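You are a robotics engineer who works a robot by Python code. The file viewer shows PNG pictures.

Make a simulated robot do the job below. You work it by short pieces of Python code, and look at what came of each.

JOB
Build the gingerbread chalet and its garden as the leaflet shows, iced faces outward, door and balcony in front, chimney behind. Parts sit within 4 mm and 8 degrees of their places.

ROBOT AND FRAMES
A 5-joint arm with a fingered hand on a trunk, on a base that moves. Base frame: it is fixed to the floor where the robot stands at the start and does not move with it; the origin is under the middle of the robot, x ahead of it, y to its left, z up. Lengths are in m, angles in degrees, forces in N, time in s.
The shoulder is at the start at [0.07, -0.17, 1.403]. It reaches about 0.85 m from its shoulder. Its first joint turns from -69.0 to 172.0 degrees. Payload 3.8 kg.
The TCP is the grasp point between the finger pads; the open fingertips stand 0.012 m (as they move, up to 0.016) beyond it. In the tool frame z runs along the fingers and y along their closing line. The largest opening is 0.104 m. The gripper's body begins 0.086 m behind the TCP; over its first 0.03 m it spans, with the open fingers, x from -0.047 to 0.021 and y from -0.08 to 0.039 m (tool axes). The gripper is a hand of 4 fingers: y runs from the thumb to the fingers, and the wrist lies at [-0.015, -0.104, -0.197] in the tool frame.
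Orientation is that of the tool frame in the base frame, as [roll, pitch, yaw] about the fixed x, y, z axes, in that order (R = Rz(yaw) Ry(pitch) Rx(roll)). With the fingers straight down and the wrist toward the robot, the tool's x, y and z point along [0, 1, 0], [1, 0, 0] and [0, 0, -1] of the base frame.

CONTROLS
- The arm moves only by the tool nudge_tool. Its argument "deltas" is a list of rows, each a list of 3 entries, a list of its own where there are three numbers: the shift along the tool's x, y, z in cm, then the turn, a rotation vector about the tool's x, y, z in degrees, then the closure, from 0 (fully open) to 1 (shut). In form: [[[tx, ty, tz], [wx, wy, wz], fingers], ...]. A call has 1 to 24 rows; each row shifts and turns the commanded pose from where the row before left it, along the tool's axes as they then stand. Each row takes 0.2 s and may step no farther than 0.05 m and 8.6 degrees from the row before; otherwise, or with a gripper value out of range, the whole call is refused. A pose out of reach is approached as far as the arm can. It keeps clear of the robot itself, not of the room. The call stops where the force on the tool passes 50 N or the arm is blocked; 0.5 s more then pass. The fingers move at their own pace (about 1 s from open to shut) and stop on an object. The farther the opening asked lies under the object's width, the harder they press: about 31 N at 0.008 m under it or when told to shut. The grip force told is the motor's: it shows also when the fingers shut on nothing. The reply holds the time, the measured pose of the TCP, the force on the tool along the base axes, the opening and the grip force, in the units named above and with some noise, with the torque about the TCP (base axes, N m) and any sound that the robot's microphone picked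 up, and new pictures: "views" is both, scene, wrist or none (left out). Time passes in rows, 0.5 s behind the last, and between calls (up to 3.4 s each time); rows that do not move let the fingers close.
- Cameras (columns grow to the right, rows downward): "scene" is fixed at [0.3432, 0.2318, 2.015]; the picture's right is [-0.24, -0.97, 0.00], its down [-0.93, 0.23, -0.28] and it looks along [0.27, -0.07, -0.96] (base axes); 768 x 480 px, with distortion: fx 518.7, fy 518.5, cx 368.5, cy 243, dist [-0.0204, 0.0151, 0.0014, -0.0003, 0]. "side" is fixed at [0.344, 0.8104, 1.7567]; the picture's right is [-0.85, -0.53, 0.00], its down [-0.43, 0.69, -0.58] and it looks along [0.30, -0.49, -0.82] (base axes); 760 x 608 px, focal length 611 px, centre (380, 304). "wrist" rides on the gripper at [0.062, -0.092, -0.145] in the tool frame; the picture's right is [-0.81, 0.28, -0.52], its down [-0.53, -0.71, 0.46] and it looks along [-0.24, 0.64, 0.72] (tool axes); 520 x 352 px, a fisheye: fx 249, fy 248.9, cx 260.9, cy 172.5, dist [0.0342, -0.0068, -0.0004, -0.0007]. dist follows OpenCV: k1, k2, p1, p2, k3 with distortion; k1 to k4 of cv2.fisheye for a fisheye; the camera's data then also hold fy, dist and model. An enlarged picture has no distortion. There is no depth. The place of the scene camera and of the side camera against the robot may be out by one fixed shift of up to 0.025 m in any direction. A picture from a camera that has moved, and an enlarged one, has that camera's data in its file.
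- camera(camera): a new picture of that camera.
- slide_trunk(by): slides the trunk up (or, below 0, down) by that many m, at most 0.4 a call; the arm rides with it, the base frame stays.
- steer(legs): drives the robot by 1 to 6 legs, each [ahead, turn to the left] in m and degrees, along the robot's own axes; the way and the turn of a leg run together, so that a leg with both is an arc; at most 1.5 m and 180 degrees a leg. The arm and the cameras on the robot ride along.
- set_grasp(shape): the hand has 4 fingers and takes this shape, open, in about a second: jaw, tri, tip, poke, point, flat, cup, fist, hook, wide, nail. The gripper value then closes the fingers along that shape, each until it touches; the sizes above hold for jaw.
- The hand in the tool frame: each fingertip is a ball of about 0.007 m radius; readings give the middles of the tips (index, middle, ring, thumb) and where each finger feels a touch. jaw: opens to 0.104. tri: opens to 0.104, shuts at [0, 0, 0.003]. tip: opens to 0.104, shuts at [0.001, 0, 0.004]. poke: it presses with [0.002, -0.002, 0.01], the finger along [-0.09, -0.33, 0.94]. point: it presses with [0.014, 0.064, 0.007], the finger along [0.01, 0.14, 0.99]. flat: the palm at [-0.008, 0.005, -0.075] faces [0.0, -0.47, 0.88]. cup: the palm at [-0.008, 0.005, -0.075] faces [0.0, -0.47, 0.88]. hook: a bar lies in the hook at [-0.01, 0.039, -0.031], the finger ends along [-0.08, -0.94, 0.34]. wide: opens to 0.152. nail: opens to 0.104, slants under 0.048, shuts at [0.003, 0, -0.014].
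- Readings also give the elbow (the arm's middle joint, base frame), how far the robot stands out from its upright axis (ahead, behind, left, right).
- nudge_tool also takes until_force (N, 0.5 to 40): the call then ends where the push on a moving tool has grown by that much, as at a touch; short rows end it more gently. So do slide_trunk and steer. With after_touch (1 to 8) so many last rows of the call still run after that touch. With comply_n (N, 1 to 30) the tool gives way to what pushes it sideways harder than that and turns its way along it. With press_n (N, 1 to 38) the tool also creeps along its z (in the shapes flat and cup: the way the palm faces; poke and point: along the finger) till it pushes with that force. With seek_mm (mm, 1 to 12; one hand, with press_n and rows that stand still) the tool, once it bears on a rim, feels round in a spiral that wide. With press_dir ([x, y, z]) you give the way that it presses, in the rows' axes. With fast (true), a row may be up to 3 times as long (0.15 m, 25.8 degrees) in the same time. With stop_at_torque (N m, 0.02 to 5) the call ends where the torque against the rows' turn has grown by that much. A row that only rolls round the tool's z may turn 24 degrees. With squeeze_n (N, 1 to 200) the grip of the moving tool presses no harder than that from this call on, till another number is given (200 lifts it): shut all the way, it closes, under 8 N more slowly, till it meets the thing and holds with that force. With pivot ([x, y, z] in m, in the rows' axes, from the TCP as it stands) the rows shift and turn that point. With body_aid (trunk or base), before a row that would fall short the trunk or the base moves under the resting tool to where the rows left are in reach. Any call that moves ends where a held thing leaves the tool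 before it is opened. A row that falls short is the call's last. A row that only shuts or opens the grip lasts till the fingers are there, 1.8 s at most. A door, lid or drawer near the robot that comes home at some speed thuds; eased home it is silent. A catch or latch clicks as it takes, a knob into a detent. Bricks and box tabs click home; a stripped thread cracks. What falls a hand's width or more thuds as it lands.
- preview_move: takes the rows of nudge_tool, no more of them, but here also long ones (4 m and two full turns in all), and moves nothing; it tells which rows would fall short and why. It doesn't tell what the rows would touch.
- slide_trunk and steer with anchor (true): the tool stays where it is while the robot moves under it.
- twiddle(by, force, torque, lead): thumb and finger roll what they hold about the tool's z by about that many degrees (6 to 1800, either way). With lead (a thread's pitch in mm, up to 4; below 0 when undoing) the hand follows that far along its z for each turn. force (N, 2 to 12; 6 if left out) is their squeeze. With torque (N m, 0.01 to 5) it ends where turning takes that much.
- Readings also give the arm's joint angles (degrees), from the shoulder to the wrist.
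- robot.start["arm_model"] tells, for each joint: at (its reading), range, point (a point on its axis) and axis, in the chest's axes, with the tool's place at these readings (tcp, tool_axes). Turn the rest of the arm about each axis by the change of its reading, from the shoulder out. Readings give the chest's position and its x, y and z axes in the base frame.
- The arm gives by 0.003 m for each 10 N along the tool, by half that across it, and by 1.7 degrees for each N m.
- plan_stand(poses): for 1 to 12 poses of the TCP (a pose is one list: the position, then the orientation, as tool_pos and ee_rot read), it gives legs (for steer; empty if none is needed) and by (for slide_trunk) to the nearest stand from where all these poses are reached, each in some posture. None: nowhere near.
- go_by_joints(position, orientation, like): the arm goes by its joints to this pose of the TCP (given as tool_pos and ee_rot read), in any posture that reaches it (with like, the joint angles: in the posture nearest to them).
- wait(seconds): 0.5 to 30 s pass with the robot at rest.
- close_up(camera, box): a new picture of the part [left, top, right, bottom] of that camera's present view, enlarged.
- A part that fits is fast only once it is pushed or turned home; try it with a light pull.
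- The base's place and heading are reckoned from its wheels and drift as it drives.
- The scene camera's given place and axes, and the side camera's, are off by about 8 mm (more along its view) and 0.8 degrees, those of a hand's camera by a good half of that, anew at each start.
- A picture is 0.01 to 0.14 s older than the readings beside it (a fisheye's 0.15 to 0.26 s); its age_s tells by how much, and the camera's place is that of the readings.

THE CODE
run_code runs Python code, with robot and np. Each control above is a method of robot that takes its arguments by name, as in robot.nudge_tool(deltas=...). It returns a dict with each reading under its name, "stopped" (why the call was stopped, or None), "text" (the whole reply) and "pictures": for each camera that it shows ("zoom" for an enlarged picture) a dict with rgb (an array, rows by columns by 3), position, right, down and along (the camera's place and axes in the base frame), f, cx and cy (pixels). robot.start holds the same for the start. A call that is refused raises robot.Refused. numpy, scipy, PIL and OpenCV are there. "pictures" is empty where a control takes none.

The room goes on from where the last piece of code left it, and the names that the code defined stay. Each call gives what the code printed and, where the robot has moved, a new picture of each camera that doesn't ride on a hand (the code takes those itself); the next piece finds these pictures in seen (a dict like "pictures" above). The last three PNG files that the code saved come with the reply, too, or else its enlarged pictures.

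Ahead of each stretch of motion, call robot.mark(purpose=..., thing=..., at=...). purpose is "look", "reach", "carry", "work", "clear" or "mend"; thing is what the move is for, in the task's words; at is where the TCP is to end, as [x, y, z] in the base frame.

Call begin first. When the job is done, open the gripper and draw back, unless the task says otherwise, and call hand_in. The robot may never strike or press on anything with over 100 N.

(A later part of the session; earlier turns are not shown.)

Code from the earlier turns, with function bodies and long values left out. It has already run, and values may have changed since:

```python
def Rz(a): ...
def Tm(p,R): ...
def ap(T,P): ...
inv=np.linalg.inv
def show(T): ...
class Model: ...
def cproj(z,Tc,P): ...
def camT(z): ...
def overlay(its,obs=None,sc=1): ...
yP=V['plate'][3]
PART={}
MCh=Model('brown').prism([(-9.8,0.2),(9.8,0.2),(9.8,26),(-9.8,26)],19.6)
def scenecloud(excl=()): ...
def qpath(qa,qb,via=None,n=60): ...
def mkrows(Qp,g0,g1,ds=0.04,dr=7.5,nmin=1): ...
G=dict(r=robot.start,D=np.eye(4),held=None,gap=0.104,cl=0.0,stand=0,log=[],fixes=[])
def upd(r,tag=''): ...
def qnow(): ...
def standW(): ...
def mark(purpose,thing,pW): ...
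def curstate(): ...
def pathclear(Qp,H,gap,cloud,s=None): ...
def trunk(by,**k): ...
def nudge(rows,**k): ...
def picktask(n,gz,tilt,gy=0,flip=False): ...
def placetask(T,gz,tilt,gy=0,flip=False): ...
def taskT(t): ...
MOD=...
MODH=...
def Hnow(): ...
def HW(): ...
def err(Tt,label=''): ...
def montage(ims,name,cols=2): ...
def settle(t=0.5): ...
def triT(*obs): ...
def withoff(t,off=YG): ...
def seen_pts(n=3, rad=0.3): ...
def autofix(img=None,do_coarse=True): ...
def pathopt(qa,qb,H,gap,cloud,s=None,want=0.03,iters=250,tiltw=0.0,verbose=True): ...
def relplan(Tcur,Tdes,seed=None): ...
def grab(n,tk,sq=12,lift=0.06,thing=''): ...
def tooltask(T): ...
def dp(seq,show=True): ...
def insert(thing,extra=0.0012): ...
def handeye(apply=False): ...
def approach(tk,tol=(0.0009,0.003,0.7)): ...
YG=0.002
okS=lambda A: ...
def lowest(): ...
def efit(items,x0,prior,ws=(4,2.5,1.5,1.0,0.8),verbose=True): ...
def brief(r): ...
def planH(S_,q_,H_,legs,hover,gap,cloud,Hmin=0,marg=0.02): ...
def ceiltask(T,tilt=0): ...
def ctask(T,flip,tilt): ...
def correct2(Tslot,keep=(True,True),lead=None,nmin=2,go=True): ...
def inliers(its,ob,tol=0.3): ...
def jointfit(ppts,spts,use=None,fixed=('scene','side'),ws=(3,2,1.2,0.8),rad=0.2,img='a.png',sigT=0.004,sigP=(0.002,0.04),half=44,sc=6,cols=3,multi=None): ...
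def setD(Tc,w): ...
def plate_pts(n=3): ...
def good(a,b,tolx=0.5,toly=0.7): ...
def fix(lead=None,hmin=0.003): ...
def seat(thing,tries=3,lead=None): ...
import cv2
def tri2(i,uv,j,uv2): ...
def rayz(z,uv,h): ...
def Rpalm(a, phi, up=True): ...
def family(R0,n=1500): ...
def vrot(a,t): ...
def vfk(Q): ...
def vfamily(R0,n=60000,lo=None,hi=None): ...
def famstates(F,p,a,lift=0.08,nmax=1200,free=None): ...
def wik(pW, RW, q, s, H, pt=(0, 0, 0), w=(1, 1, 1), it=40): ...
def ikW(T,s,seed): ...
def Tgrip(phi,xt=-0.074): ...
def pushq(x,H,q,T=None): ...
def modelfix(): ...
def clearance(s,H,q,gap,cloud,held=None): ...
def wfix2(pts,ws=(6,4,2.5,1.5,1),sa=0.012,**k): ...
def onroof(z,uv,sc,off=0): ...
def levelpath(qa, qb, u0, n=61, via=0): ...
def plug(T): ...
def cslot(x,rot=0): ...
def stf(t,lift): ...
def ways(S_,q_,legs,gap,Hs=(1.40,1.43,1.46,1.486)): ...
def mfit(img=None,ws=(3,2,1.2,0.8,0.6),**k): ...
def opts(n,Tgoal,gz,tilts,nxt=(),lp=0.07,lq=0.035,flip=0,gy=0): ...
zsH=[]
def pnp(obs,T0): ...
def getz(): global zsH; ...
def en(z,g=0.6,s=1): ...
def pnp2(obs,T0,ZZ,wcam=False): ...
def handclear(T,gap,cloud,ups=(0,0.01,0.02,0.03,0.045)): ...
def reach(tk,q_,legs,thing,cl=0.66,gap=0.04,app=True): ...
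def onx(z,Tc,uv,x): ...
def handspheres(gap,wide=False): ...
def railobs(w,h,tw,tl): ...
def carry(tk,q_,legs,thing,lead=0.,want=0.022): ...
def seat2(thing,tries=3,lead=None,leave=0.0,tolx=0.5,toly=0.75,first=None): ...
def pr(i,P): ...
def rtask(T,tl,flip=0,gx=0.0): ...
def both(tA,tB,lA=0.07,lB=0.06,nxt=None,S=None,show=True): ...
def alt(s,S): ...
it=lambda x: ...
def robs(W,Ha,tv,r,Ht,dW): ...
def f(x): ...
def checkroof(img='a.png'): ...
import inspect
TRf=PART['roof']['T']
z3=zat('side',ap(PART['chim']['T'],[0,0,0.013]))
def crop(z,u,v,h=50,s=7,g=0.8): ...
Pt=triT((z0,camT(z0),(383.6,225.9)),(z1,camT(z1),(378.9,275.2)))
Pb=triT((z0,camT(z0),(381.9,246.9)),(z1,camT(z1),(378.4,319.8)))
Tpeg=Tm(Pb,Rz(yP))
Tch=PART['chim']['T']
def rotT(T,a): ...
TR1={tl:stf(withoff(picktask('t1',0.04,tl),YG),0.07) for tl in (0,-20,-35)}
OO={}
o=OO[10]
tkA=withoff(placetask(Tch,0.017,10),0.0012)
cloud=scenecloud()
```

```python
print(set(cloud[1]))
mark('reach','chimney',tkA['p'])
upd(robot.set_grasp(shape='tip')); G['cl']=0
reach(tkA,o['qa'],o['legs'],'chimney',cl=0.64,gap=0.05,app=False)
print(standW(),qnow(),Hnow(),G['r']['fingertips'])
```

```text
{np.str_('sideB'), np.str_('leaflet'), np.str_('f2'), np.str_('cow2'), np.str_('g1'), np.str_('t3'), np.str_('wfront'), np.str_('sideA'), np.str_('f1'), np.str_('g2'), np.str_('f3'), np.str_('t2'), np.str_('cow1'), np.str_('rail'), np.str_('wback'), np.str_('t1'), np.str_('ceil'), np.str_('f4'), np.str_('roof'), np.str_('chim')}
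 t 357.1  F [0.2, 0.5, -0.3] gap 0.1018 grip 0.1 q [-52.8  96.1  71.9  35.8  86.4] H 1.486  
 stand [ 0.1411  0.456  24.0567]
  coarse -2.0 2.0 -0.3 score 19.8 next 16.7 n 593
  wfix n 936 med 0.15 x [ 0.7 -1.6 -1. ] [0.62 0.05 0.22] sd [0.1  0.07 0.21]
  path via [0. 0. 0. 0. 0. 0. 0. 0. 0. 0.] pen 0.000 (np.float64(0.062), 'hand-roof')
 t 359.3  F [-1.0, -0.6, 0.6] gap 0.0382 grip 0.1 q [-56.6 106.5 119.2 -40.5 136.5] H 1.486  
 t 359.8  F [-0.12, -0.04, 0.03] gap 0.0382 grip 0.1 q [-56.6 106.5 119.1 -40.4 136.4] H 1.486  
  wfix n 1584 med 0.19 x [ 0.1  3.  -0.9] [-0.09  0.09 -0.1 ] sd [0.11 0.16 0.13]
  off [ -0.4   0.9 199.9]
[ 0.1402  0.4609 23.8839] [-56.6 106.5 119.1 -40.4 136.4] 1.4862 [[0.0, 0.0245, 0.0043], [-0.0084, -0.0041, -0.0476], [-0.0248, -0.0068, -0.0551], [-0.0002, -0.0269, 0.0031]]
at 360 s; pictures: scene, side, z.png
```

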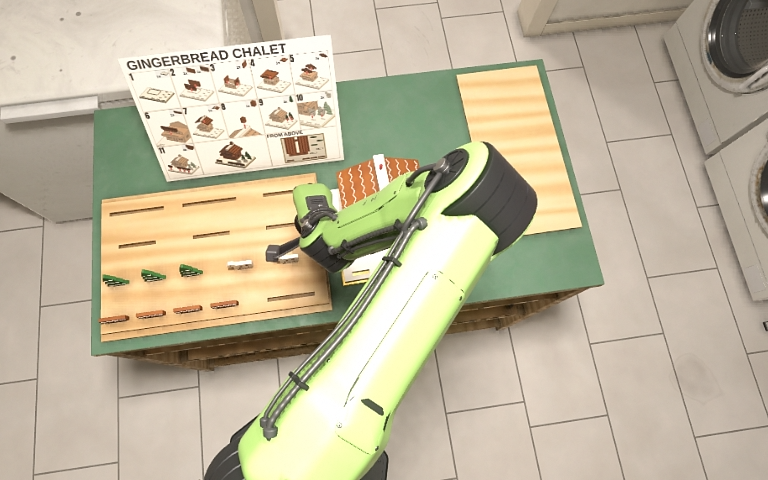

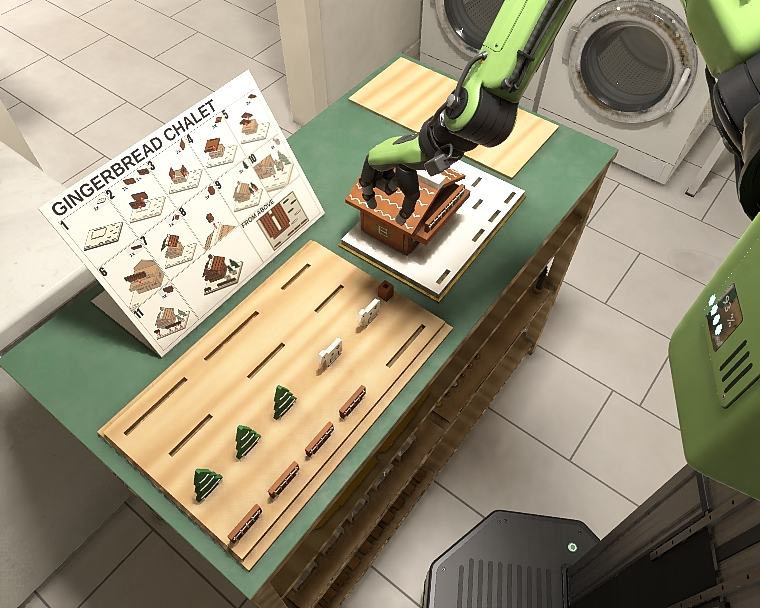

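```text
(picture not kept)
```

```python
cloud=scenecloud(('chim',))
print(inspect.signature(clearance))
for H in (1.42,1.38,1.34,1.31,1.286): print(H,pathclear(np.array([qnow()]),H,0.038,cloud))
trunk(-0.165); settle(); autofix('a.png',False)
E=inv(Tm(tkA['p'],Rz(tkA['a'])))@G['Tt']; print('off',(E[:3,3]*1000).round(1))
```

```text
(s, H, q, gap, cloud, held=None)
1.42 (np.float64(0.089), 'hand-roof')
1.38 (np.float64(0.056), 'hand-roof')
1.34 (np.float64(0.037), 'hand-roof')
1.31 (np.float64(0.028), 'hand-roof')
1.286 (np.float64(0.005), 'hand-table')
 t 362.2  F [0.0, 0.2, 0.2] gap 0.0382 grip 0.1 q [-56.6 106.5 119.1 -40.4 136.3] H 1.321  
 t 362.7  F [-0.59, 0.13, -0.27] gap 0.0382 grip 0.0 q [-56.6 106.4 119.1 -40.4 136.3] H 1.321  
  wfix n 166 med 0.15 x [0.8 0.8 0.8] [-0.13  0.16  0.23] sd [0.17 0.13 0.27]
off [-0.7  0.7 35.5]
at 363 s; pictures: scene, side, a.png
```

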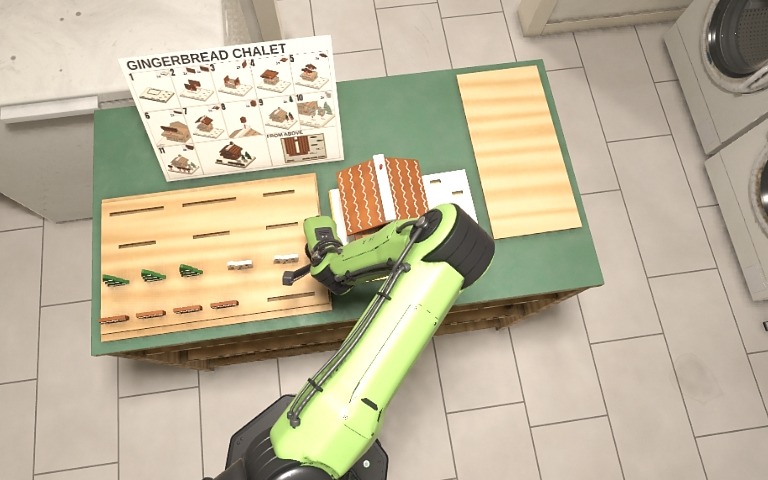

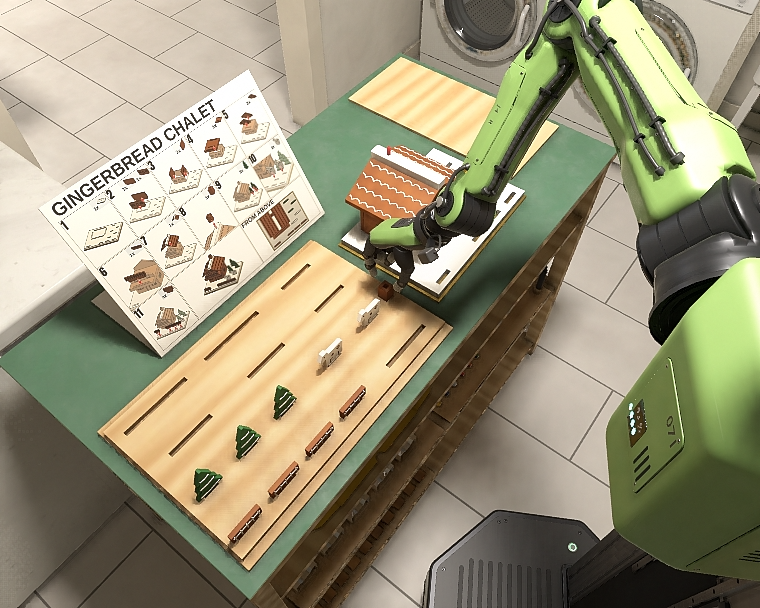

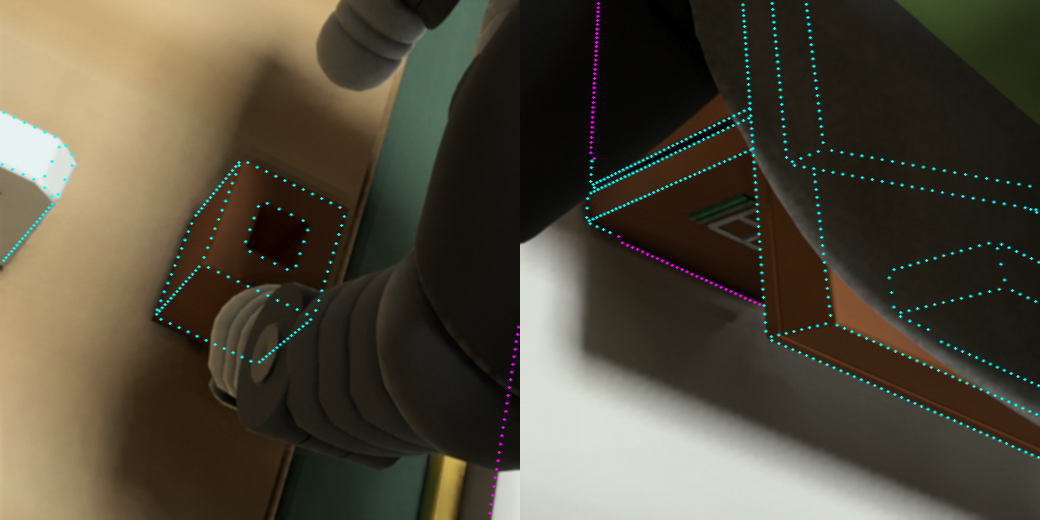

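```python
tkA=withoff(placetask(Tch,0.021,10),0.0012)
ok=grab('chim',tkA,12,0.0,'chimney'); print(ok,G['r'].get('touch'))
G['Tg0']=G['held'][1].copy()
Tslot=Tpeg.copy(); tkp=tooltask(Tslot@inv(G['held'][1]))
q1,dz=relplan(G['Tt'],taskT(tkp),o['qb']); print(q1,dz,Hnow()+dz)
Hh=Hnow()+dz+0.0166+0.016; print('hover H',Hh)
cloud=scenecloud(); print(pathclear(qpath(qnow(),q1),Hh,0.02,cloud),pathclear(qpath(qnow(),q1),1.486,0.02,cloud))
```

```text
t 365.2  F [-0.9, -0.6, -0.7] gap 0.0382 grip 0.1 q [-56.7 106.6 118.9 -40.2 136.5] H 1.289  
 t 366.9  F [0.37, 0.02, 0.21] gap 0.0154 grip 11.8 q [-56.7 106.6 118.9 -40.2 136.5] H 1.289 [9.0, None, None, -11.5] 
  tips [[0.0019, 0.0133, 0.0042], [-0.009, -0.0034, -0.0526], [-0.0246, -0.0075, -0.0595], [0.0007, -0.0155, 0.0028]]
True [[0.001, 0.009, 0.0042], None, None, [0.0002, -0.0115, 0.0028]]
[-54.9749 100.349   77.6878   2.3643 128.6635] 0.1404955948698554 1.4296955948698555
hover H 1.4622955948698555
(np.float64(0.013), 'part-roof') (np.float64(0.036), 'part-roof')
at 367 s; pictures: scene, side
```

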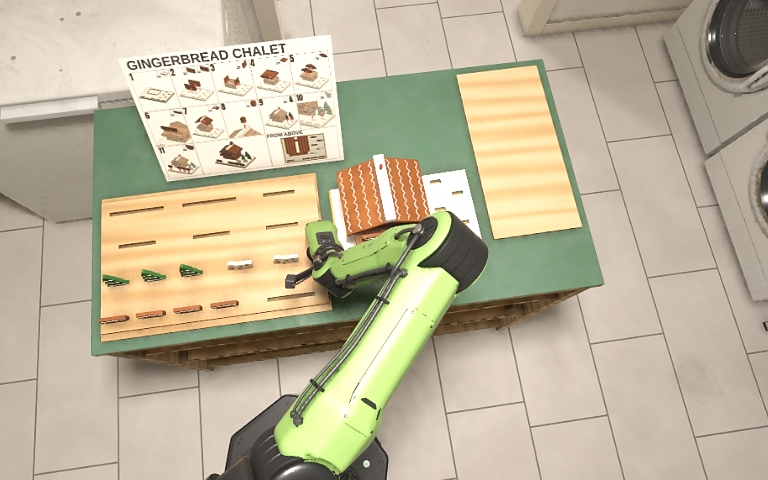

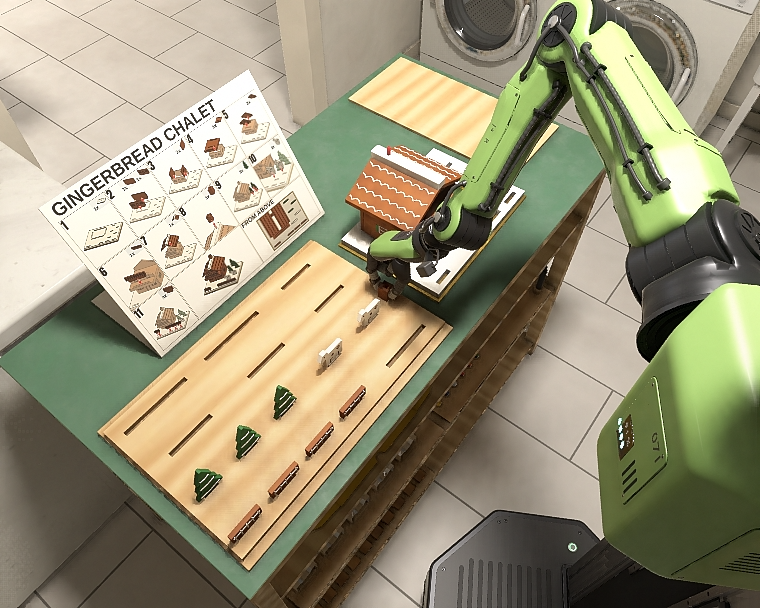

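```python
mark('carry','chimney',tkp['p']); trunk(1.474-Hnow())
WP=[(0,0,0.013)]; 
import inspect
print(G['cl'])
jointfit(WP,seen_pts(3),fixed=('side',),ws=(3,2,1.2,0.8),img='a.png',rad=0.35,sigP=(0.0015,0.06))
print(show(inv(G['Tg0'])@G['held'][1]))
```

```text
t 369.5  F [-0.3, 0.0, 0.6] gap 0.0158 grip 12.0 q [-56.6 106.4 119.1 -40.4 136.3] H 1.474 [8.5, None, None, -10.1] 
1.0
  edges wrH:53 0.12 siH:76 0.12 wr:1025 0.19
  inl 0.63 dtool [-0.1  0.1 -0.4] dgrip [-1.8  2.8  1.7] [ 2.8  2.5 -2.3] sd [0.33 0.23 0.34] [0.39 0.63 0.57]
  in tool p [-1.  -2.3 19.4] mm rpy [173.42  -2.04  92.86]
p [-1.8  2.8  1.7] mm rpy [ 2.73  2.58 -2.29]
at 370 s; pictures: scene, side, a.png
```

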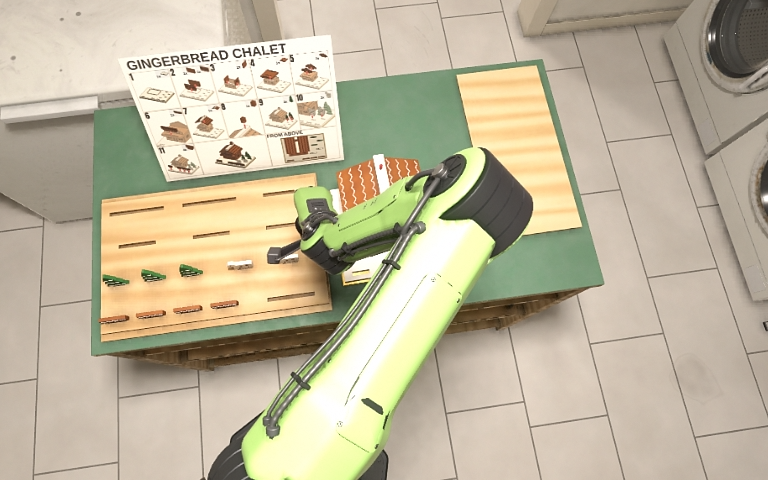

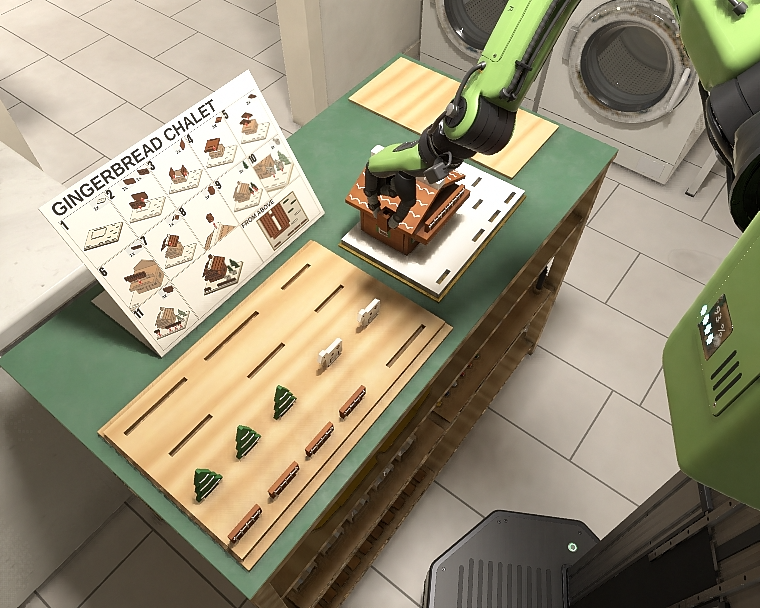

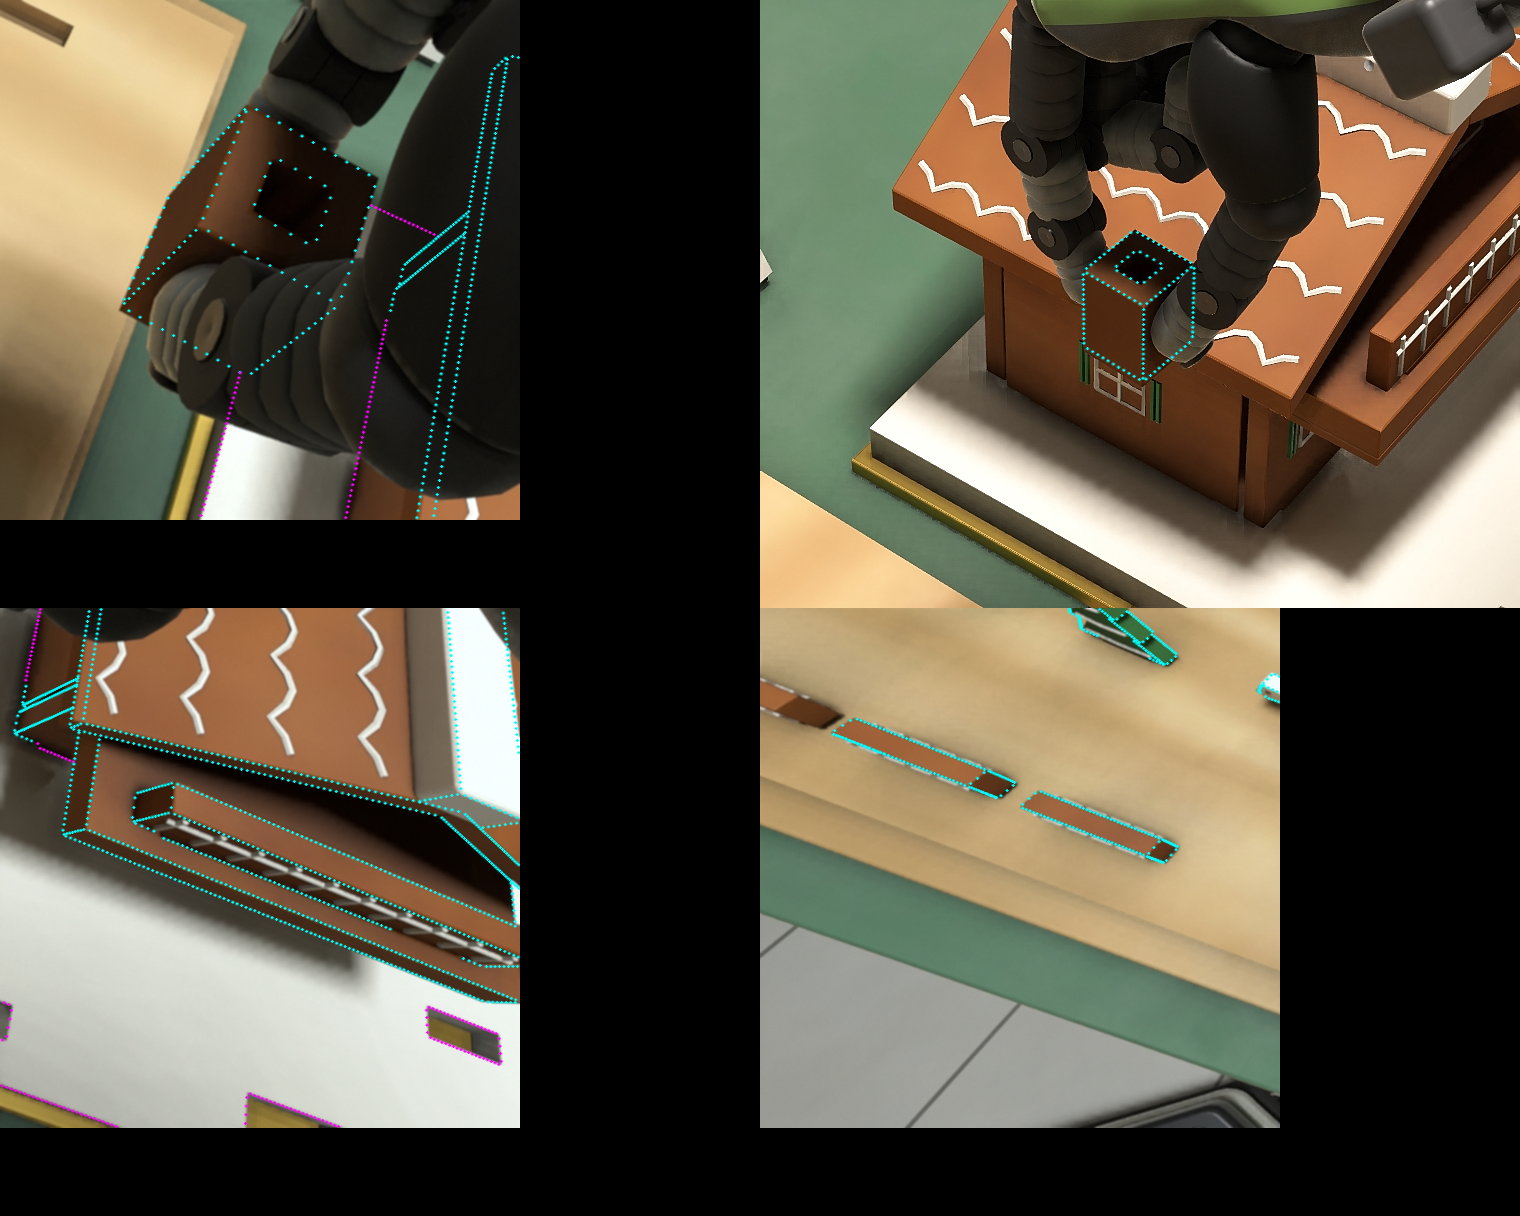

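```python
print(type(MCh),[m for m in dir(MCh) if not m.startswith('__')])
print(MCh.E[0],len(MCh.E)); print(MCh.F[0],len(MCh.F))
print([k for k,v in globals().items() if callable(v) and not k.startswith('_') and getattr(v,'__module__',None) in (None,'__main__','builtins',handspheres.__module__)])
u=cproj(z3,camT(z3),ap(Tch,[[0,0,0.013]]))[0]; ov=overlay([(z3,camT(z3),MCh,Tch,[])])[0]
montage([crop(z3,u[0],u[1],80,4,0.5),cv2.resize(ov[int(u[1]-80):int(u[1]+80),int(u[0]-80):int(u[0]+80)],None,fx=4,fy=4)],'a.png')
```

```text
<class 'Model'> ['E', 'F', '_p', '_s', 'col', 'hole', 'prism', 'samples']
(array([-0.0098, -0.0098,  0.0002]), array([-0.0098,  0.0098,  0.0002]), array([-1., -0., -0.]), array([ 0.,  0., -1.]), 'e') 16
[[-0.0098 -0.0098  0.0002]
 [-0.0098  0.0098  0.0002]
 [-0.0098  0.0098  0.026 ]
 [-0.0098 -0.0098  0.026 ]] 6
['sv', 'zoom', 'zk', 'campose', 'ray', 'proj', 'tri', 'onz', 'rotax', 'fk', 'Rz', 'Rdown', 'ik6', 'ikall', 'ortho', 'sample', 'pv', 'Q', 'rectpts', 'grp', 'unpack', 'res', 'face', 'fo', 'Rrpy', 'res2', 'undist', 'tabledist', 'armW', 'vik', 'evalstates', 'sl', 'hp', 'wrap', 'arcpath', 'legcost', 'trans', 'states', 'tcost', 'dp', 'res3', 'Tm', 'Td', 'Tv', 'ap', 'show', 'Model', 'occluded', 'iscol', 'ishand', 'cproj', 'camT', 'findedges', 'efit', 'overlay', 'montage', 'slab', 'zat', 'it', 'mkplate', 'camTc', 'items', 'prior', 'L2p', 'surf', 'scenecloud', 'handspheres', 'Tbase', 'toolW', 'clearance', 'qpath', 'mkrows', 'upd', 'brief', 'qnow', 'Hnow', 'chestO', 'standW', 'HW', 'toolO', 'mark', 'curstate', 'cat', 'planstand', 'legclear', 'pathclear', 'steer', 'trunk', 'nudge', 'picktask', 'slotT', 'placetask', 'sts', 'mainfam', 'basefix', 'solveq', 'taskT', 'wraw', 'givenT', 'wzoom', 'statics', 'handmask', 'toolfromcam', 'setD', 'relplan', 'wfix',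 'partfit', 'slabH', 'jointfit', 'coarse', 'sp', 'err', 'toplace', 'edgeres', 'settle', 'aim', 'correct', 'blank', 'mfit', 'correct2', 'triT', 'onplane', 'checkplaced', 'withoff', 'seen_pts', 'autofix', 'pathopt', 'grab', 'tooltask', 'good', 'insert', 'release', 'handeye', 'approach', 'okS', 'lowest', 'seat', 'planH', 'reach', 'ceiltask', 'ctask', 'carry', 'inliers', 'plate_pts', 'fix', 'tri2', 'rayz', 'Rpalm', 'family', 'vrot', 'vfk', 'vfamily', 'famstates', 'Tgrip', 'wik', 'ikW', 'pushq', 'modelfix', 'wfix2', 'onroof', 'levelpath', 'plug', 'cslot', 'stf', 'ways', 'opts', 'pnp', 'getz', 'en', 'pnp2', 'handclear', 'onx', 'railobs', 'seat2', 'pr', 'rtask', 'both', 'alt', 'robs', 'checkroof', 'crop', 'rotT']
at 370 s; pictures: a.png
```

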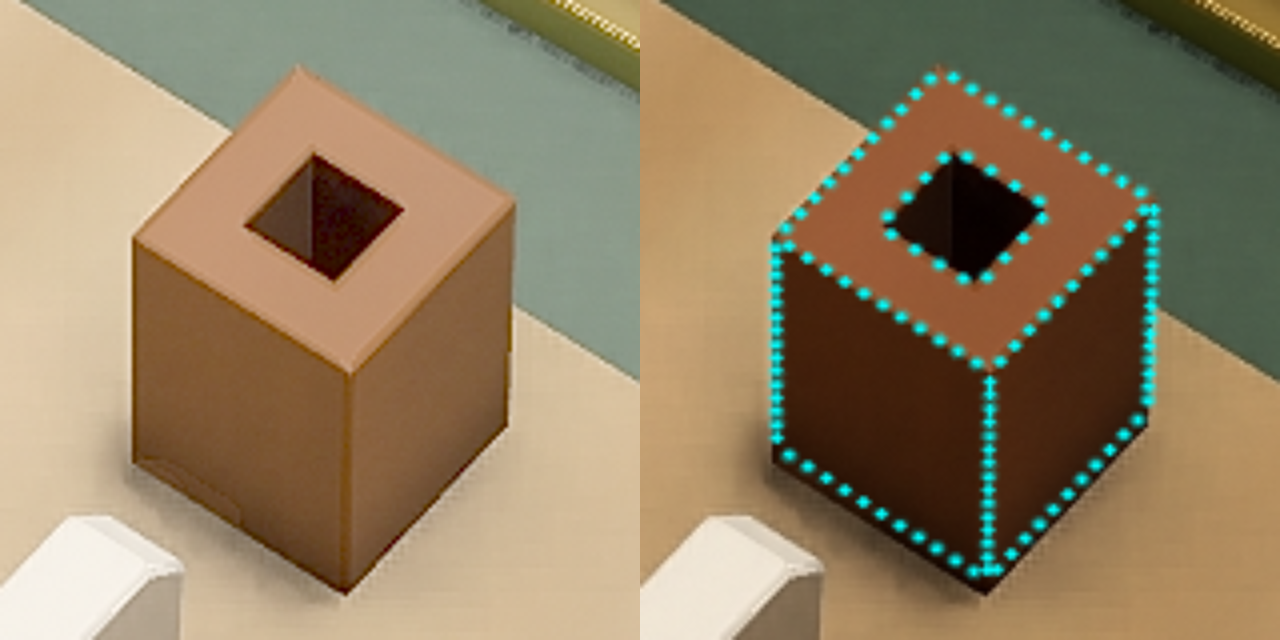

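```python
import copy
def zmap(P):
    P=np.array(P,float); P[...,2]=np.where(P[...,2]>0.01,P[...,2]+0.002,P[...,2]); return P
MC2=Model.__new__(Model); MC2.col=MCh.col
M_=Model() if not inspect.signature(Model.__init__).parameters.keys()-{'self'} else None
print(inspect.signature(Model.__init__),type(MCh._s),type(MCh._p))
MC2.E=[(zmap(e[0]),zmap(e[1]))+tuple(e[2:]) for e in MCh.E]; MC2.F=[zmap(f) for f in MCh.F]
try:
    m0=Model(); print(vars(m0))
except Exception as e: print(e)
print(MCh._s.keys() if isinstance(MCh._s,dict) else None)
```

```text
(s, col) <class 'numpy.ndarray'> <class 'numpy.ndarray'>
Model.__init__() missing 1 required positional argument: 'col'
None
at 370 s; pictures: none, as the robot has not moved
```

```python
m0=Model(MCh.col); print(vars(m0))
m0.E=MC2.E; m0.F=MC2.F; MC2=m0
PART['chim']['M']=MC2
if 'chim' in MODH: MODH['chim']=MC2
if 'chim' in MOD: MOD['chim']=MC2
G['Tg0']=G['Tg0']@Tm(np.array([0,0,-0.002]),np.eye(3)); G['held']=(MC2,G['Tg0'].copy())
WP=[(0,0,0.014)]
jointfit(WP,seen_pts(3),fixed=('side',),ws=(3,2,1.2,0.8),img='a.png',rad=0.35,sigP=(0.0015,0.06))
print(show(inv(G['Tg0'])@G['held'][1]))
```

```text
{'E': [], 'F': [], 'col': 'brown'}
  edges wrH:55 0.08 siH:84 0.12 wr:1014 0.18
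  inl 0.73 dtool [-0.  -0.2 -0.1] dgrip [-1.3  2.5  1.4] [ 2.2  1.7 -2.1] sd [0.3  0.22 0.34] [0.33 0.48 0.53]
  in tool p [-1.7 -1.7 21.6] mm rpy [172.91  -1.28  92.51]
p [-1.3  2.5  1.4] mm rpy [ 2.21  1.78 -2.06]
at 370 s; pictures: a.png
```

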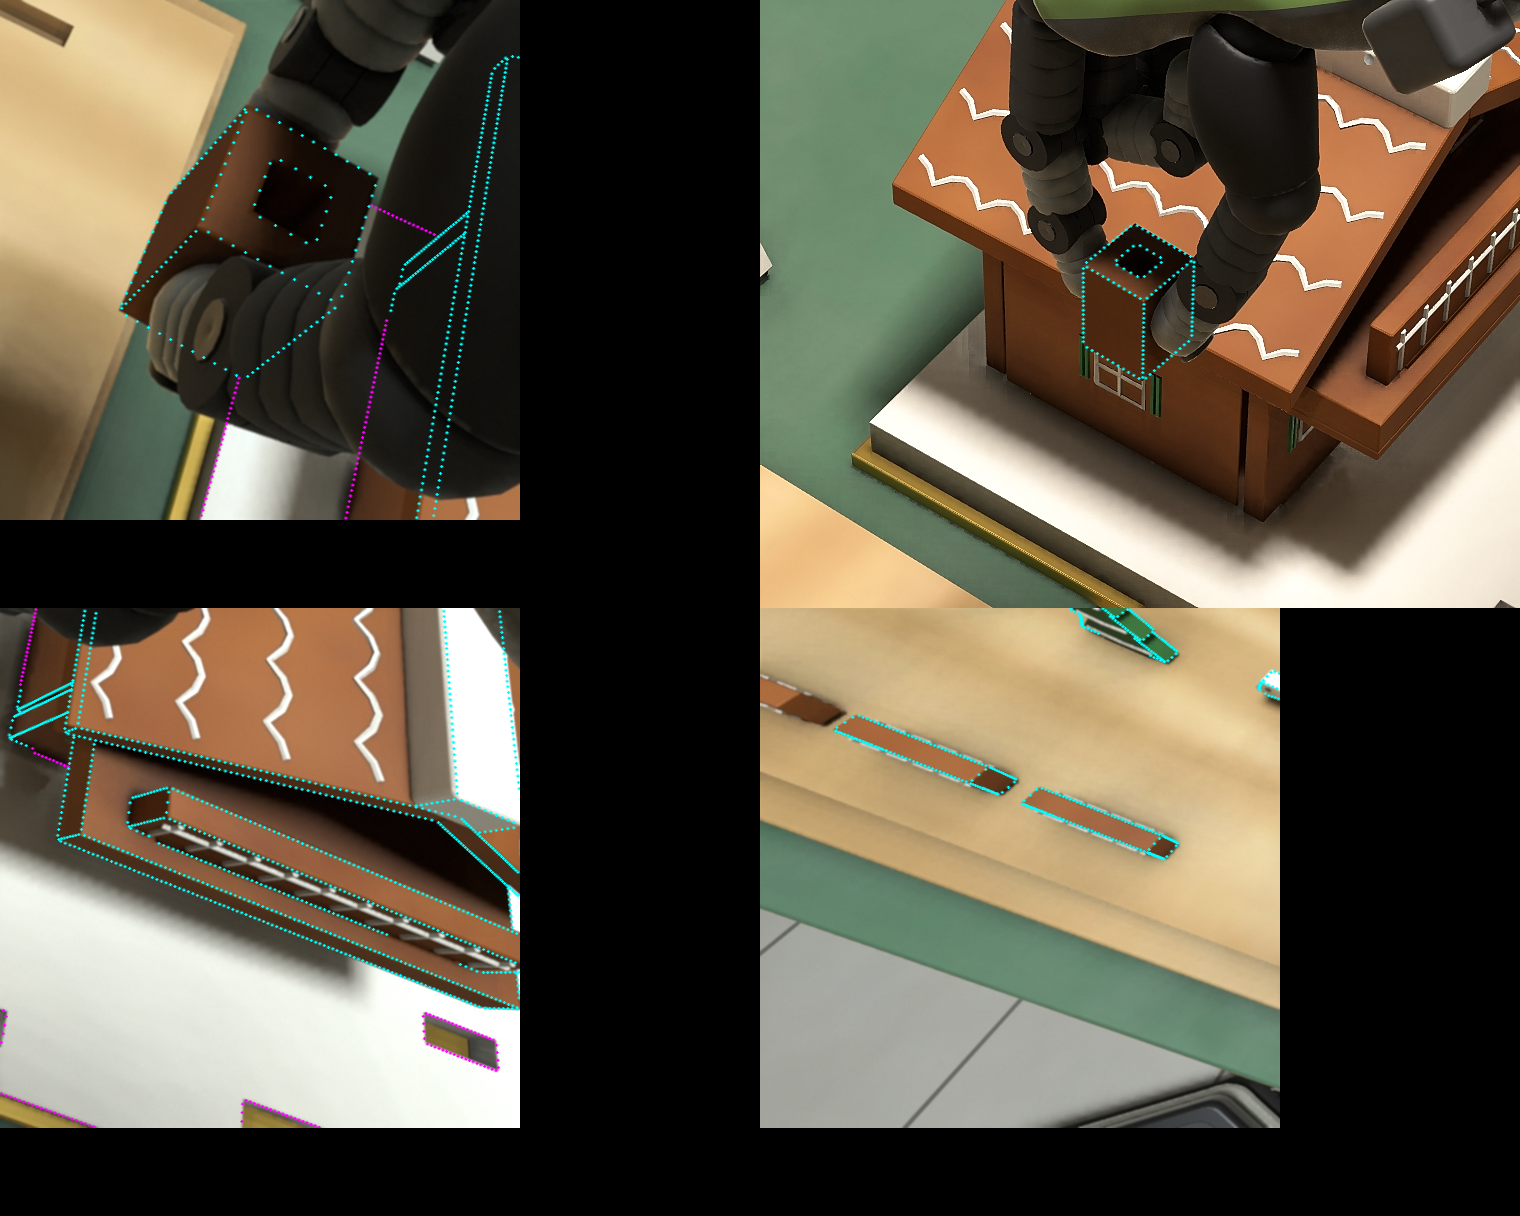

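```python
G['Tg0']=G['held'][1].copy()
tkp=tooltask(Tslot@inv(G['held'][1]))
q1,dz=relplan(G['Tt'],taskT(tkp),o['qb']); print(q1,dz)
cloud=scenecloud(); Qp=pathopt(qnow(),q1,HW(),0.02,cloud,want=0.02); pc=pathclear(Qp,HW(),0.02,cloud); print(pc)
if pc[0]>0.012 and dz<-0.03:
    mark('carry','chimney',tkp['p']); r=nudge(mkrows(Qp,1,G['cl'])); settle()
    SP=seen_pts(3); USE=None
    jointfit(WP,SP,ws=(3,2,1.2,0.8),img='a.png',rad=0.35,sigP=(0.0012,0.04)); err(Tslot)
```

```text
[-53.9586  99.3777  78.7347   0.4918 124.1903] -0.04171897489510301
  path via [0. 0. 0. 0. 0. 0. 0. 0. 0. 0.] pen 0.000 (np.float64(0.024), 'part-roof')
(np.float64(0.024), 'part-roof')
 t 371.2  F [-0.3, -0.1, -0.6] gap 0.0157 grip 11.5 q [-53.7  99.1  78.9   0.4 123.9] H 1.474 [9.0, None, None, -9.8] 
 t 371.7  F [-0.08, -0.02, -0.34] gap 0.0157 grip 12.1 q [-53.7  99.1  78.9   0.1 124. ] H 1.474 [8.6, None, None, -9.2] 
  edges wrH:66 0.09 scH:45 0.09 siH:103 0.11 wr:397 0.09
  inl 0.76 dtool [-0.8 -0.1 -0.3] dgrip [ 0.1 -0.6  0.3] [-0.5 -0.1  2.2] sd [0.19 0.11 0.18] [0.27 0.41 0.48]
  in tool p [-2.2 -1.6 21.3] mm rpy [172.43  -1.48  90.36]
  ERR  p [ 0.6 -0.8 40.9] mm rpy [-0.46 -0.33  1.99] | tab ends [ 0.56 -0.84 40.86] [ 0.56 -0.84 40.86]
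at 372 s; pictures: scene, side, a.png
```

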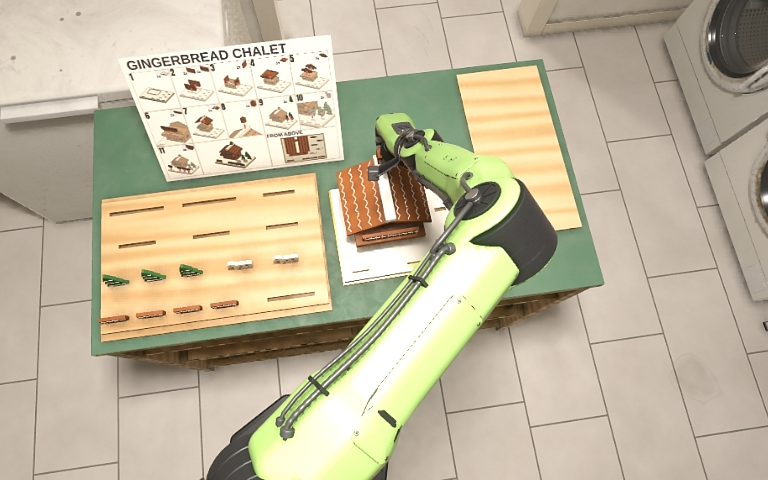

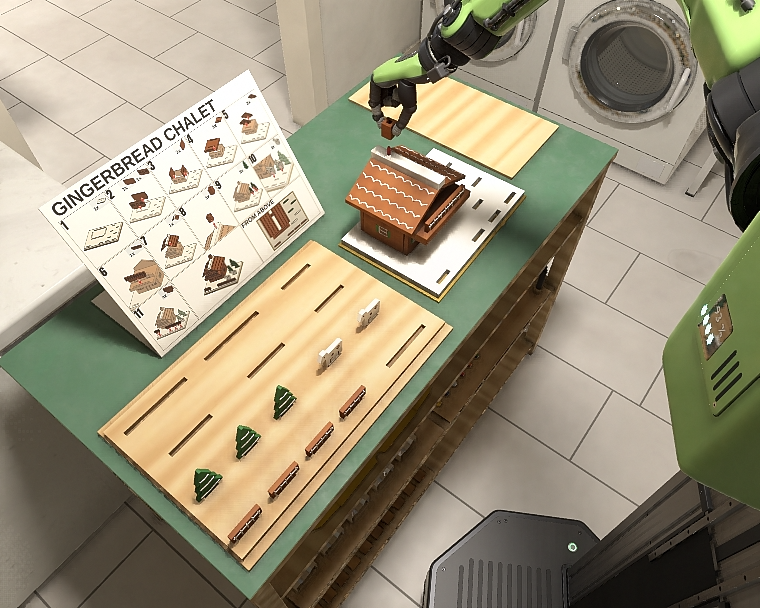

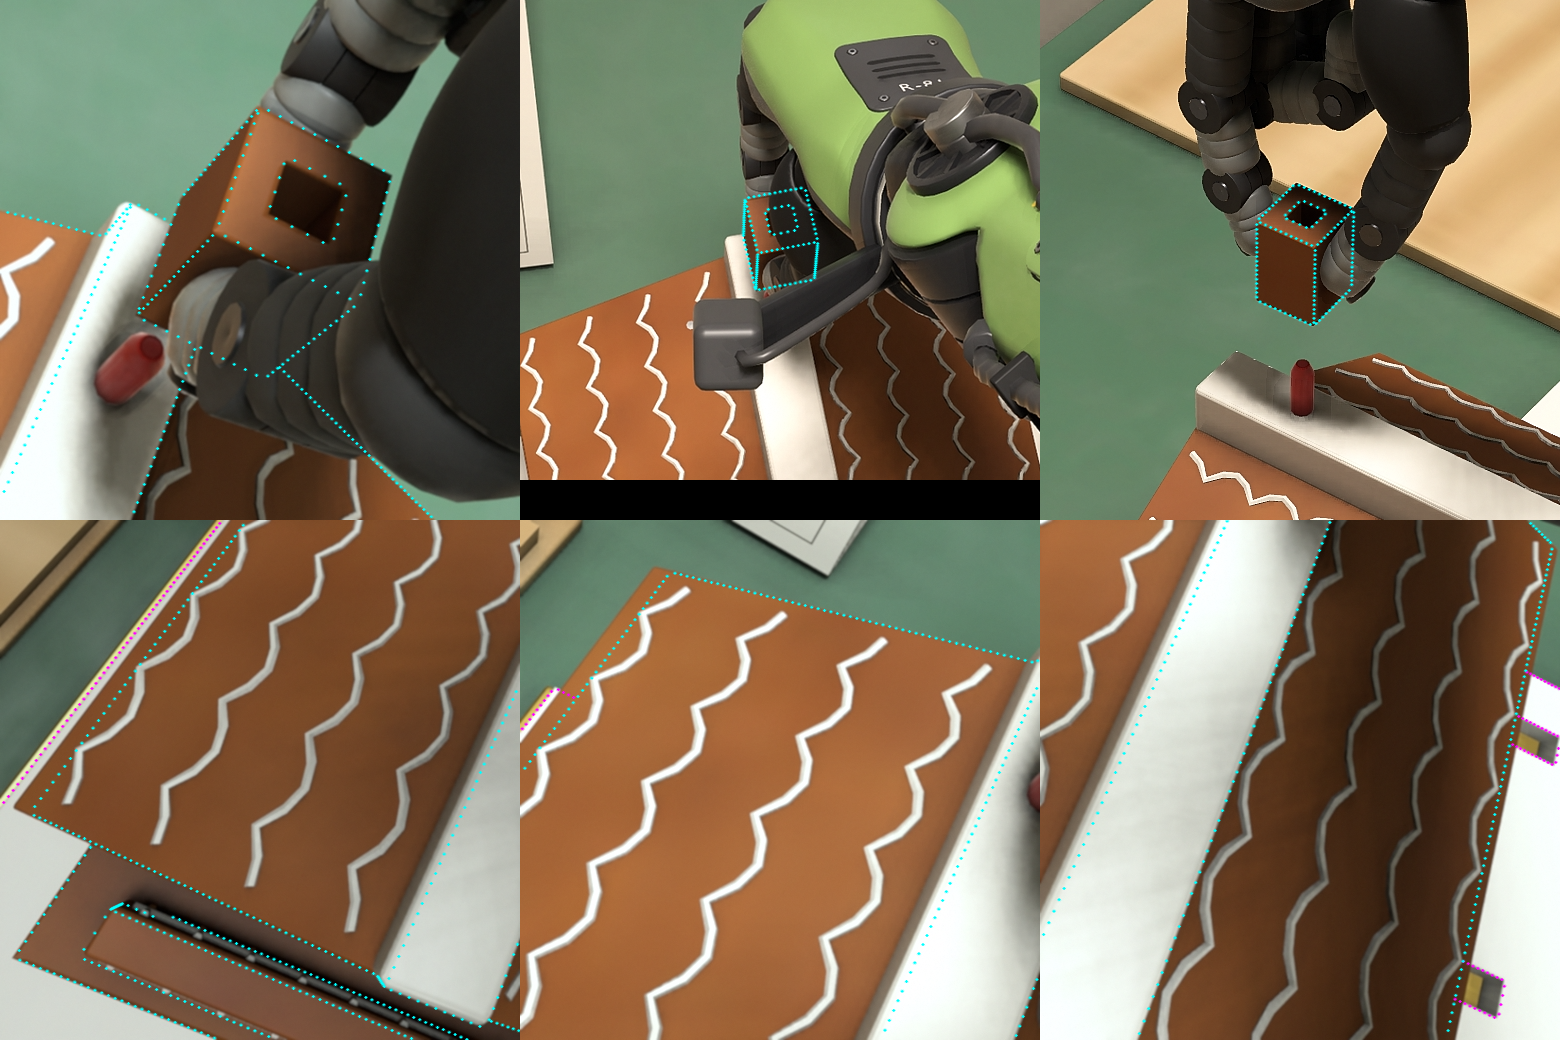

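```python
trunk(-0.0205); settle()
jointfit(WP,SP,ws=(3,2,1.2,0.8),img='a.png',rad=0.35,sigP=(0.0012,0.04)); E,a,b=err(Tslot)
getz(); w,Tc=zsH[0]
print('peg tip in wrist zoom',cproj(w,Tc,np.array([Pt,Pb])))
```

```text
t 372.7  F [-0.5, -0.5, -0.1] gap 0.0157 grip 12.1 q [-53.7  99.2  78.9   0.1 124. ] H 1.453 [9.1, None, None, -9.9] 
 t 373.2  F [-0.11, 0.46, -0.49] gap 0.0157 grip 12.1 q [-53.8  99.2  78.9   0.1 124.1] H 1.453 [8.9, None, None, -10.3] 
  edges wrH:58 0.07 scH:43 0.13 siH:104 0.15 wr:303 0.07
  inl 0.70 dtool [ 0.9 -0.1 -0.1] dgrip [ 0.2 -0.1 -0.3] [ 0.1 -0.1  0.2] sd [0.2  0.12 0.19] [0.29 0.42 0.5 ]
  in tool p [-2.4 -1.4 21.6] mm rpy [172.51  -1.38  90.14]
  ERR  p [ 0.9 -0.9 20.8] mm rpy [-0.95 -0.47  1.99] | tab ends [ 0.92 -0.88 20.76] [ 0.92 -0.88 20.76]
[('wrist', (520, 520, 3)), ('scene', (480, 768, 3)), ('side', (608, 760, 3)), ('wrist', (520, 520, 3)), ('wrist', (520, 520, 3)), ('wrist', (520, 520, 3))]
peg tip in wrist zoom [[201.1407 299.278 ]
 [157.4918 340.1014]]
at 373 s; pictures: scene, side, a.png
```

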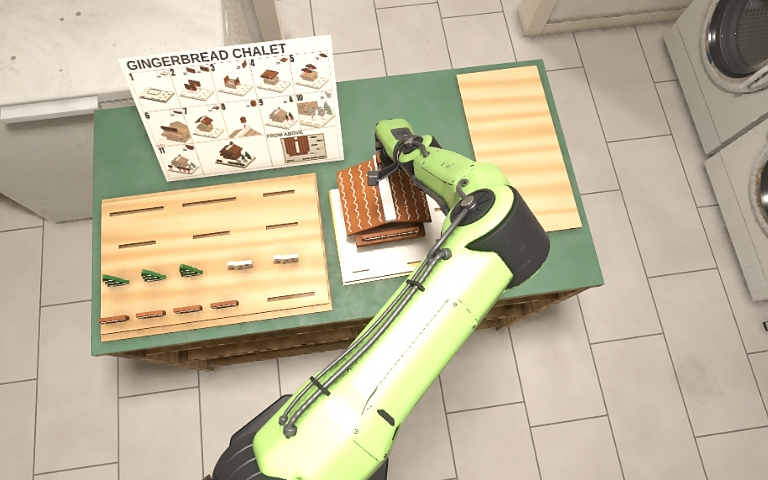

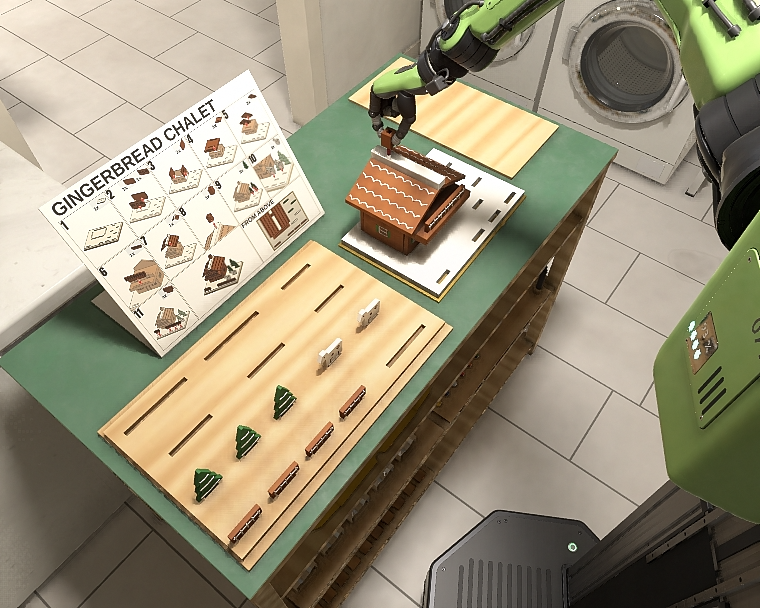

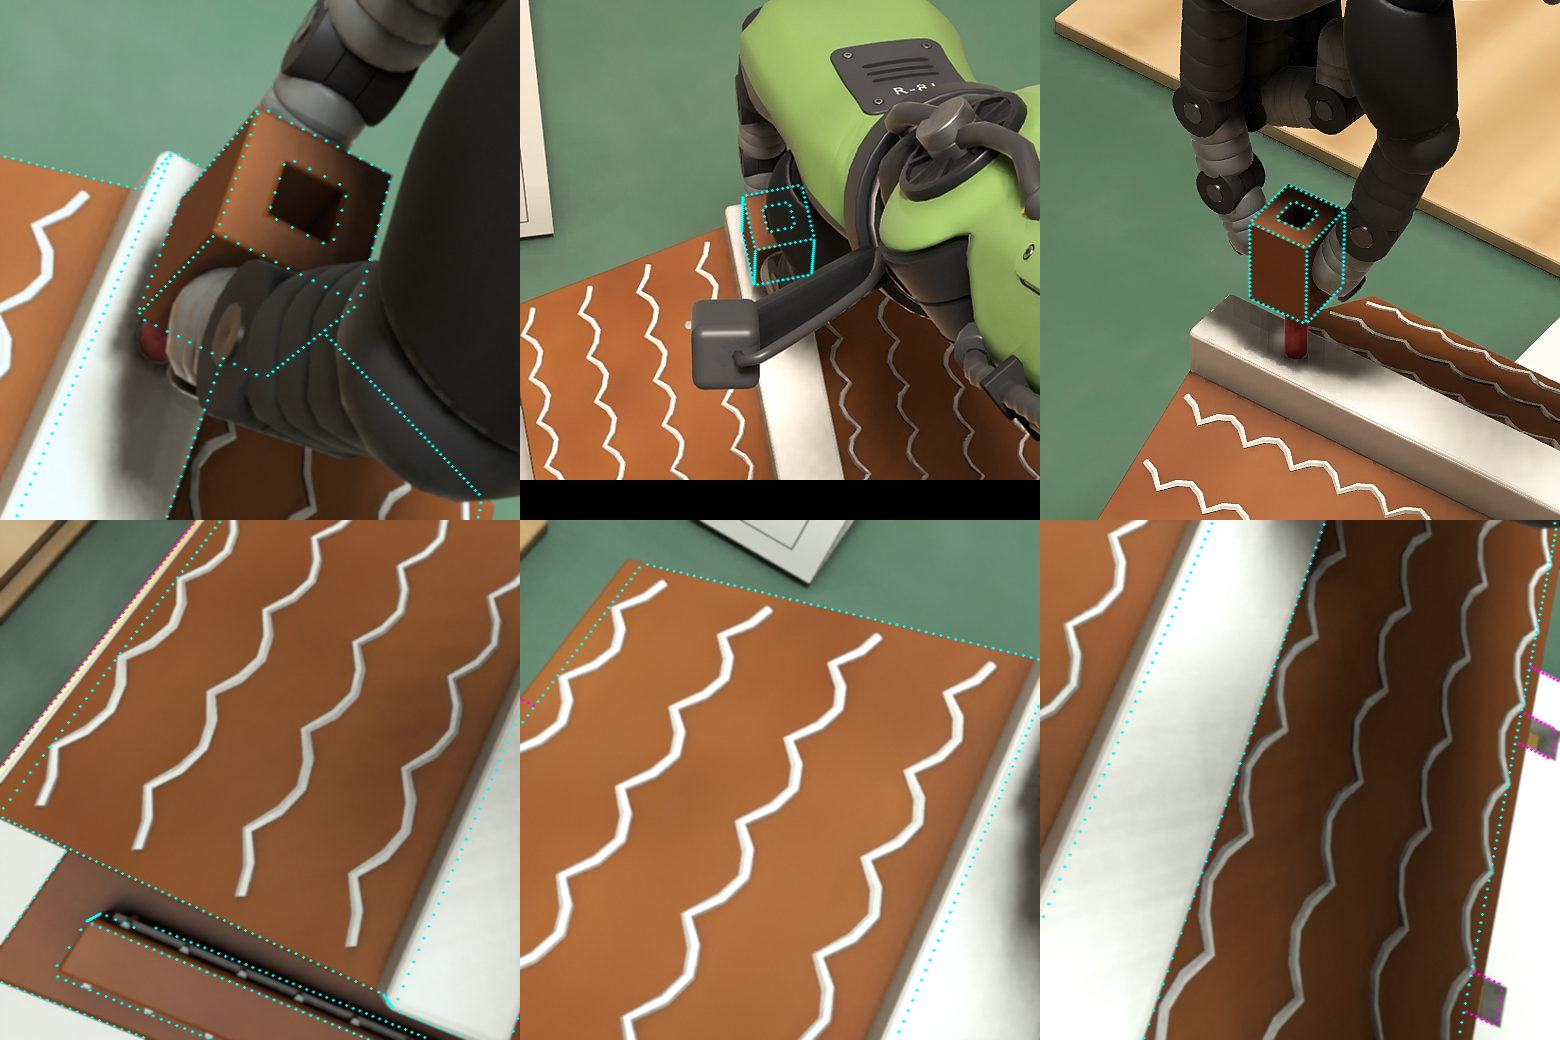

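```python
d=insert('chimney',extra=0.001)
settle(); jointfit(WP,SP,ws=(3,2,1.2,0.8),img='a.png',rad=0.35,sigP=(0.0012,0.04)); E,a,b=err(Tslot)
```

```text
t 375.1  F [-1.0, 0.9, 0.1] gap 0.0157 grip 11.4 q [-53.8  99.3  78.8   0.2 124.1] H 1.432 [9.1, None, None, -9.5] 
  sank 21.0 of 20.8 mm
 t 375.6  F [0.02, 0.27, -0.13] gap 0.0157 grip 12.1 q [-53.8  99.3  78.8   0.2 124.1] H 1.432 [8.7, None, None, -10.2] 
  edges wrH:57 0.15 scH:42 0.10 siH:104 0.15 wr:247 0.15
  inl 0.70 dtool [ 0.  -0.9 -1.2] dgrip [-0.3  0.5  1.2] [ 0.4 -0.2 -0.8] sd [0.2  0.12 0.2 ] [0.31 0.44 0.51]
  in tool p [-1.7 -1.7 20.5] mm rpy [172.86  -1.12  90.96]
  ERR  p [ 1.  -0.6 -0.6] mm rpy [ 0.72 -0.61  1.6 ] | tab ends [ 0.98 -0.63 -0.58] [ 0.98 -0.63 -0.58]
at 376 s; pictures: scene, side, a.png
```

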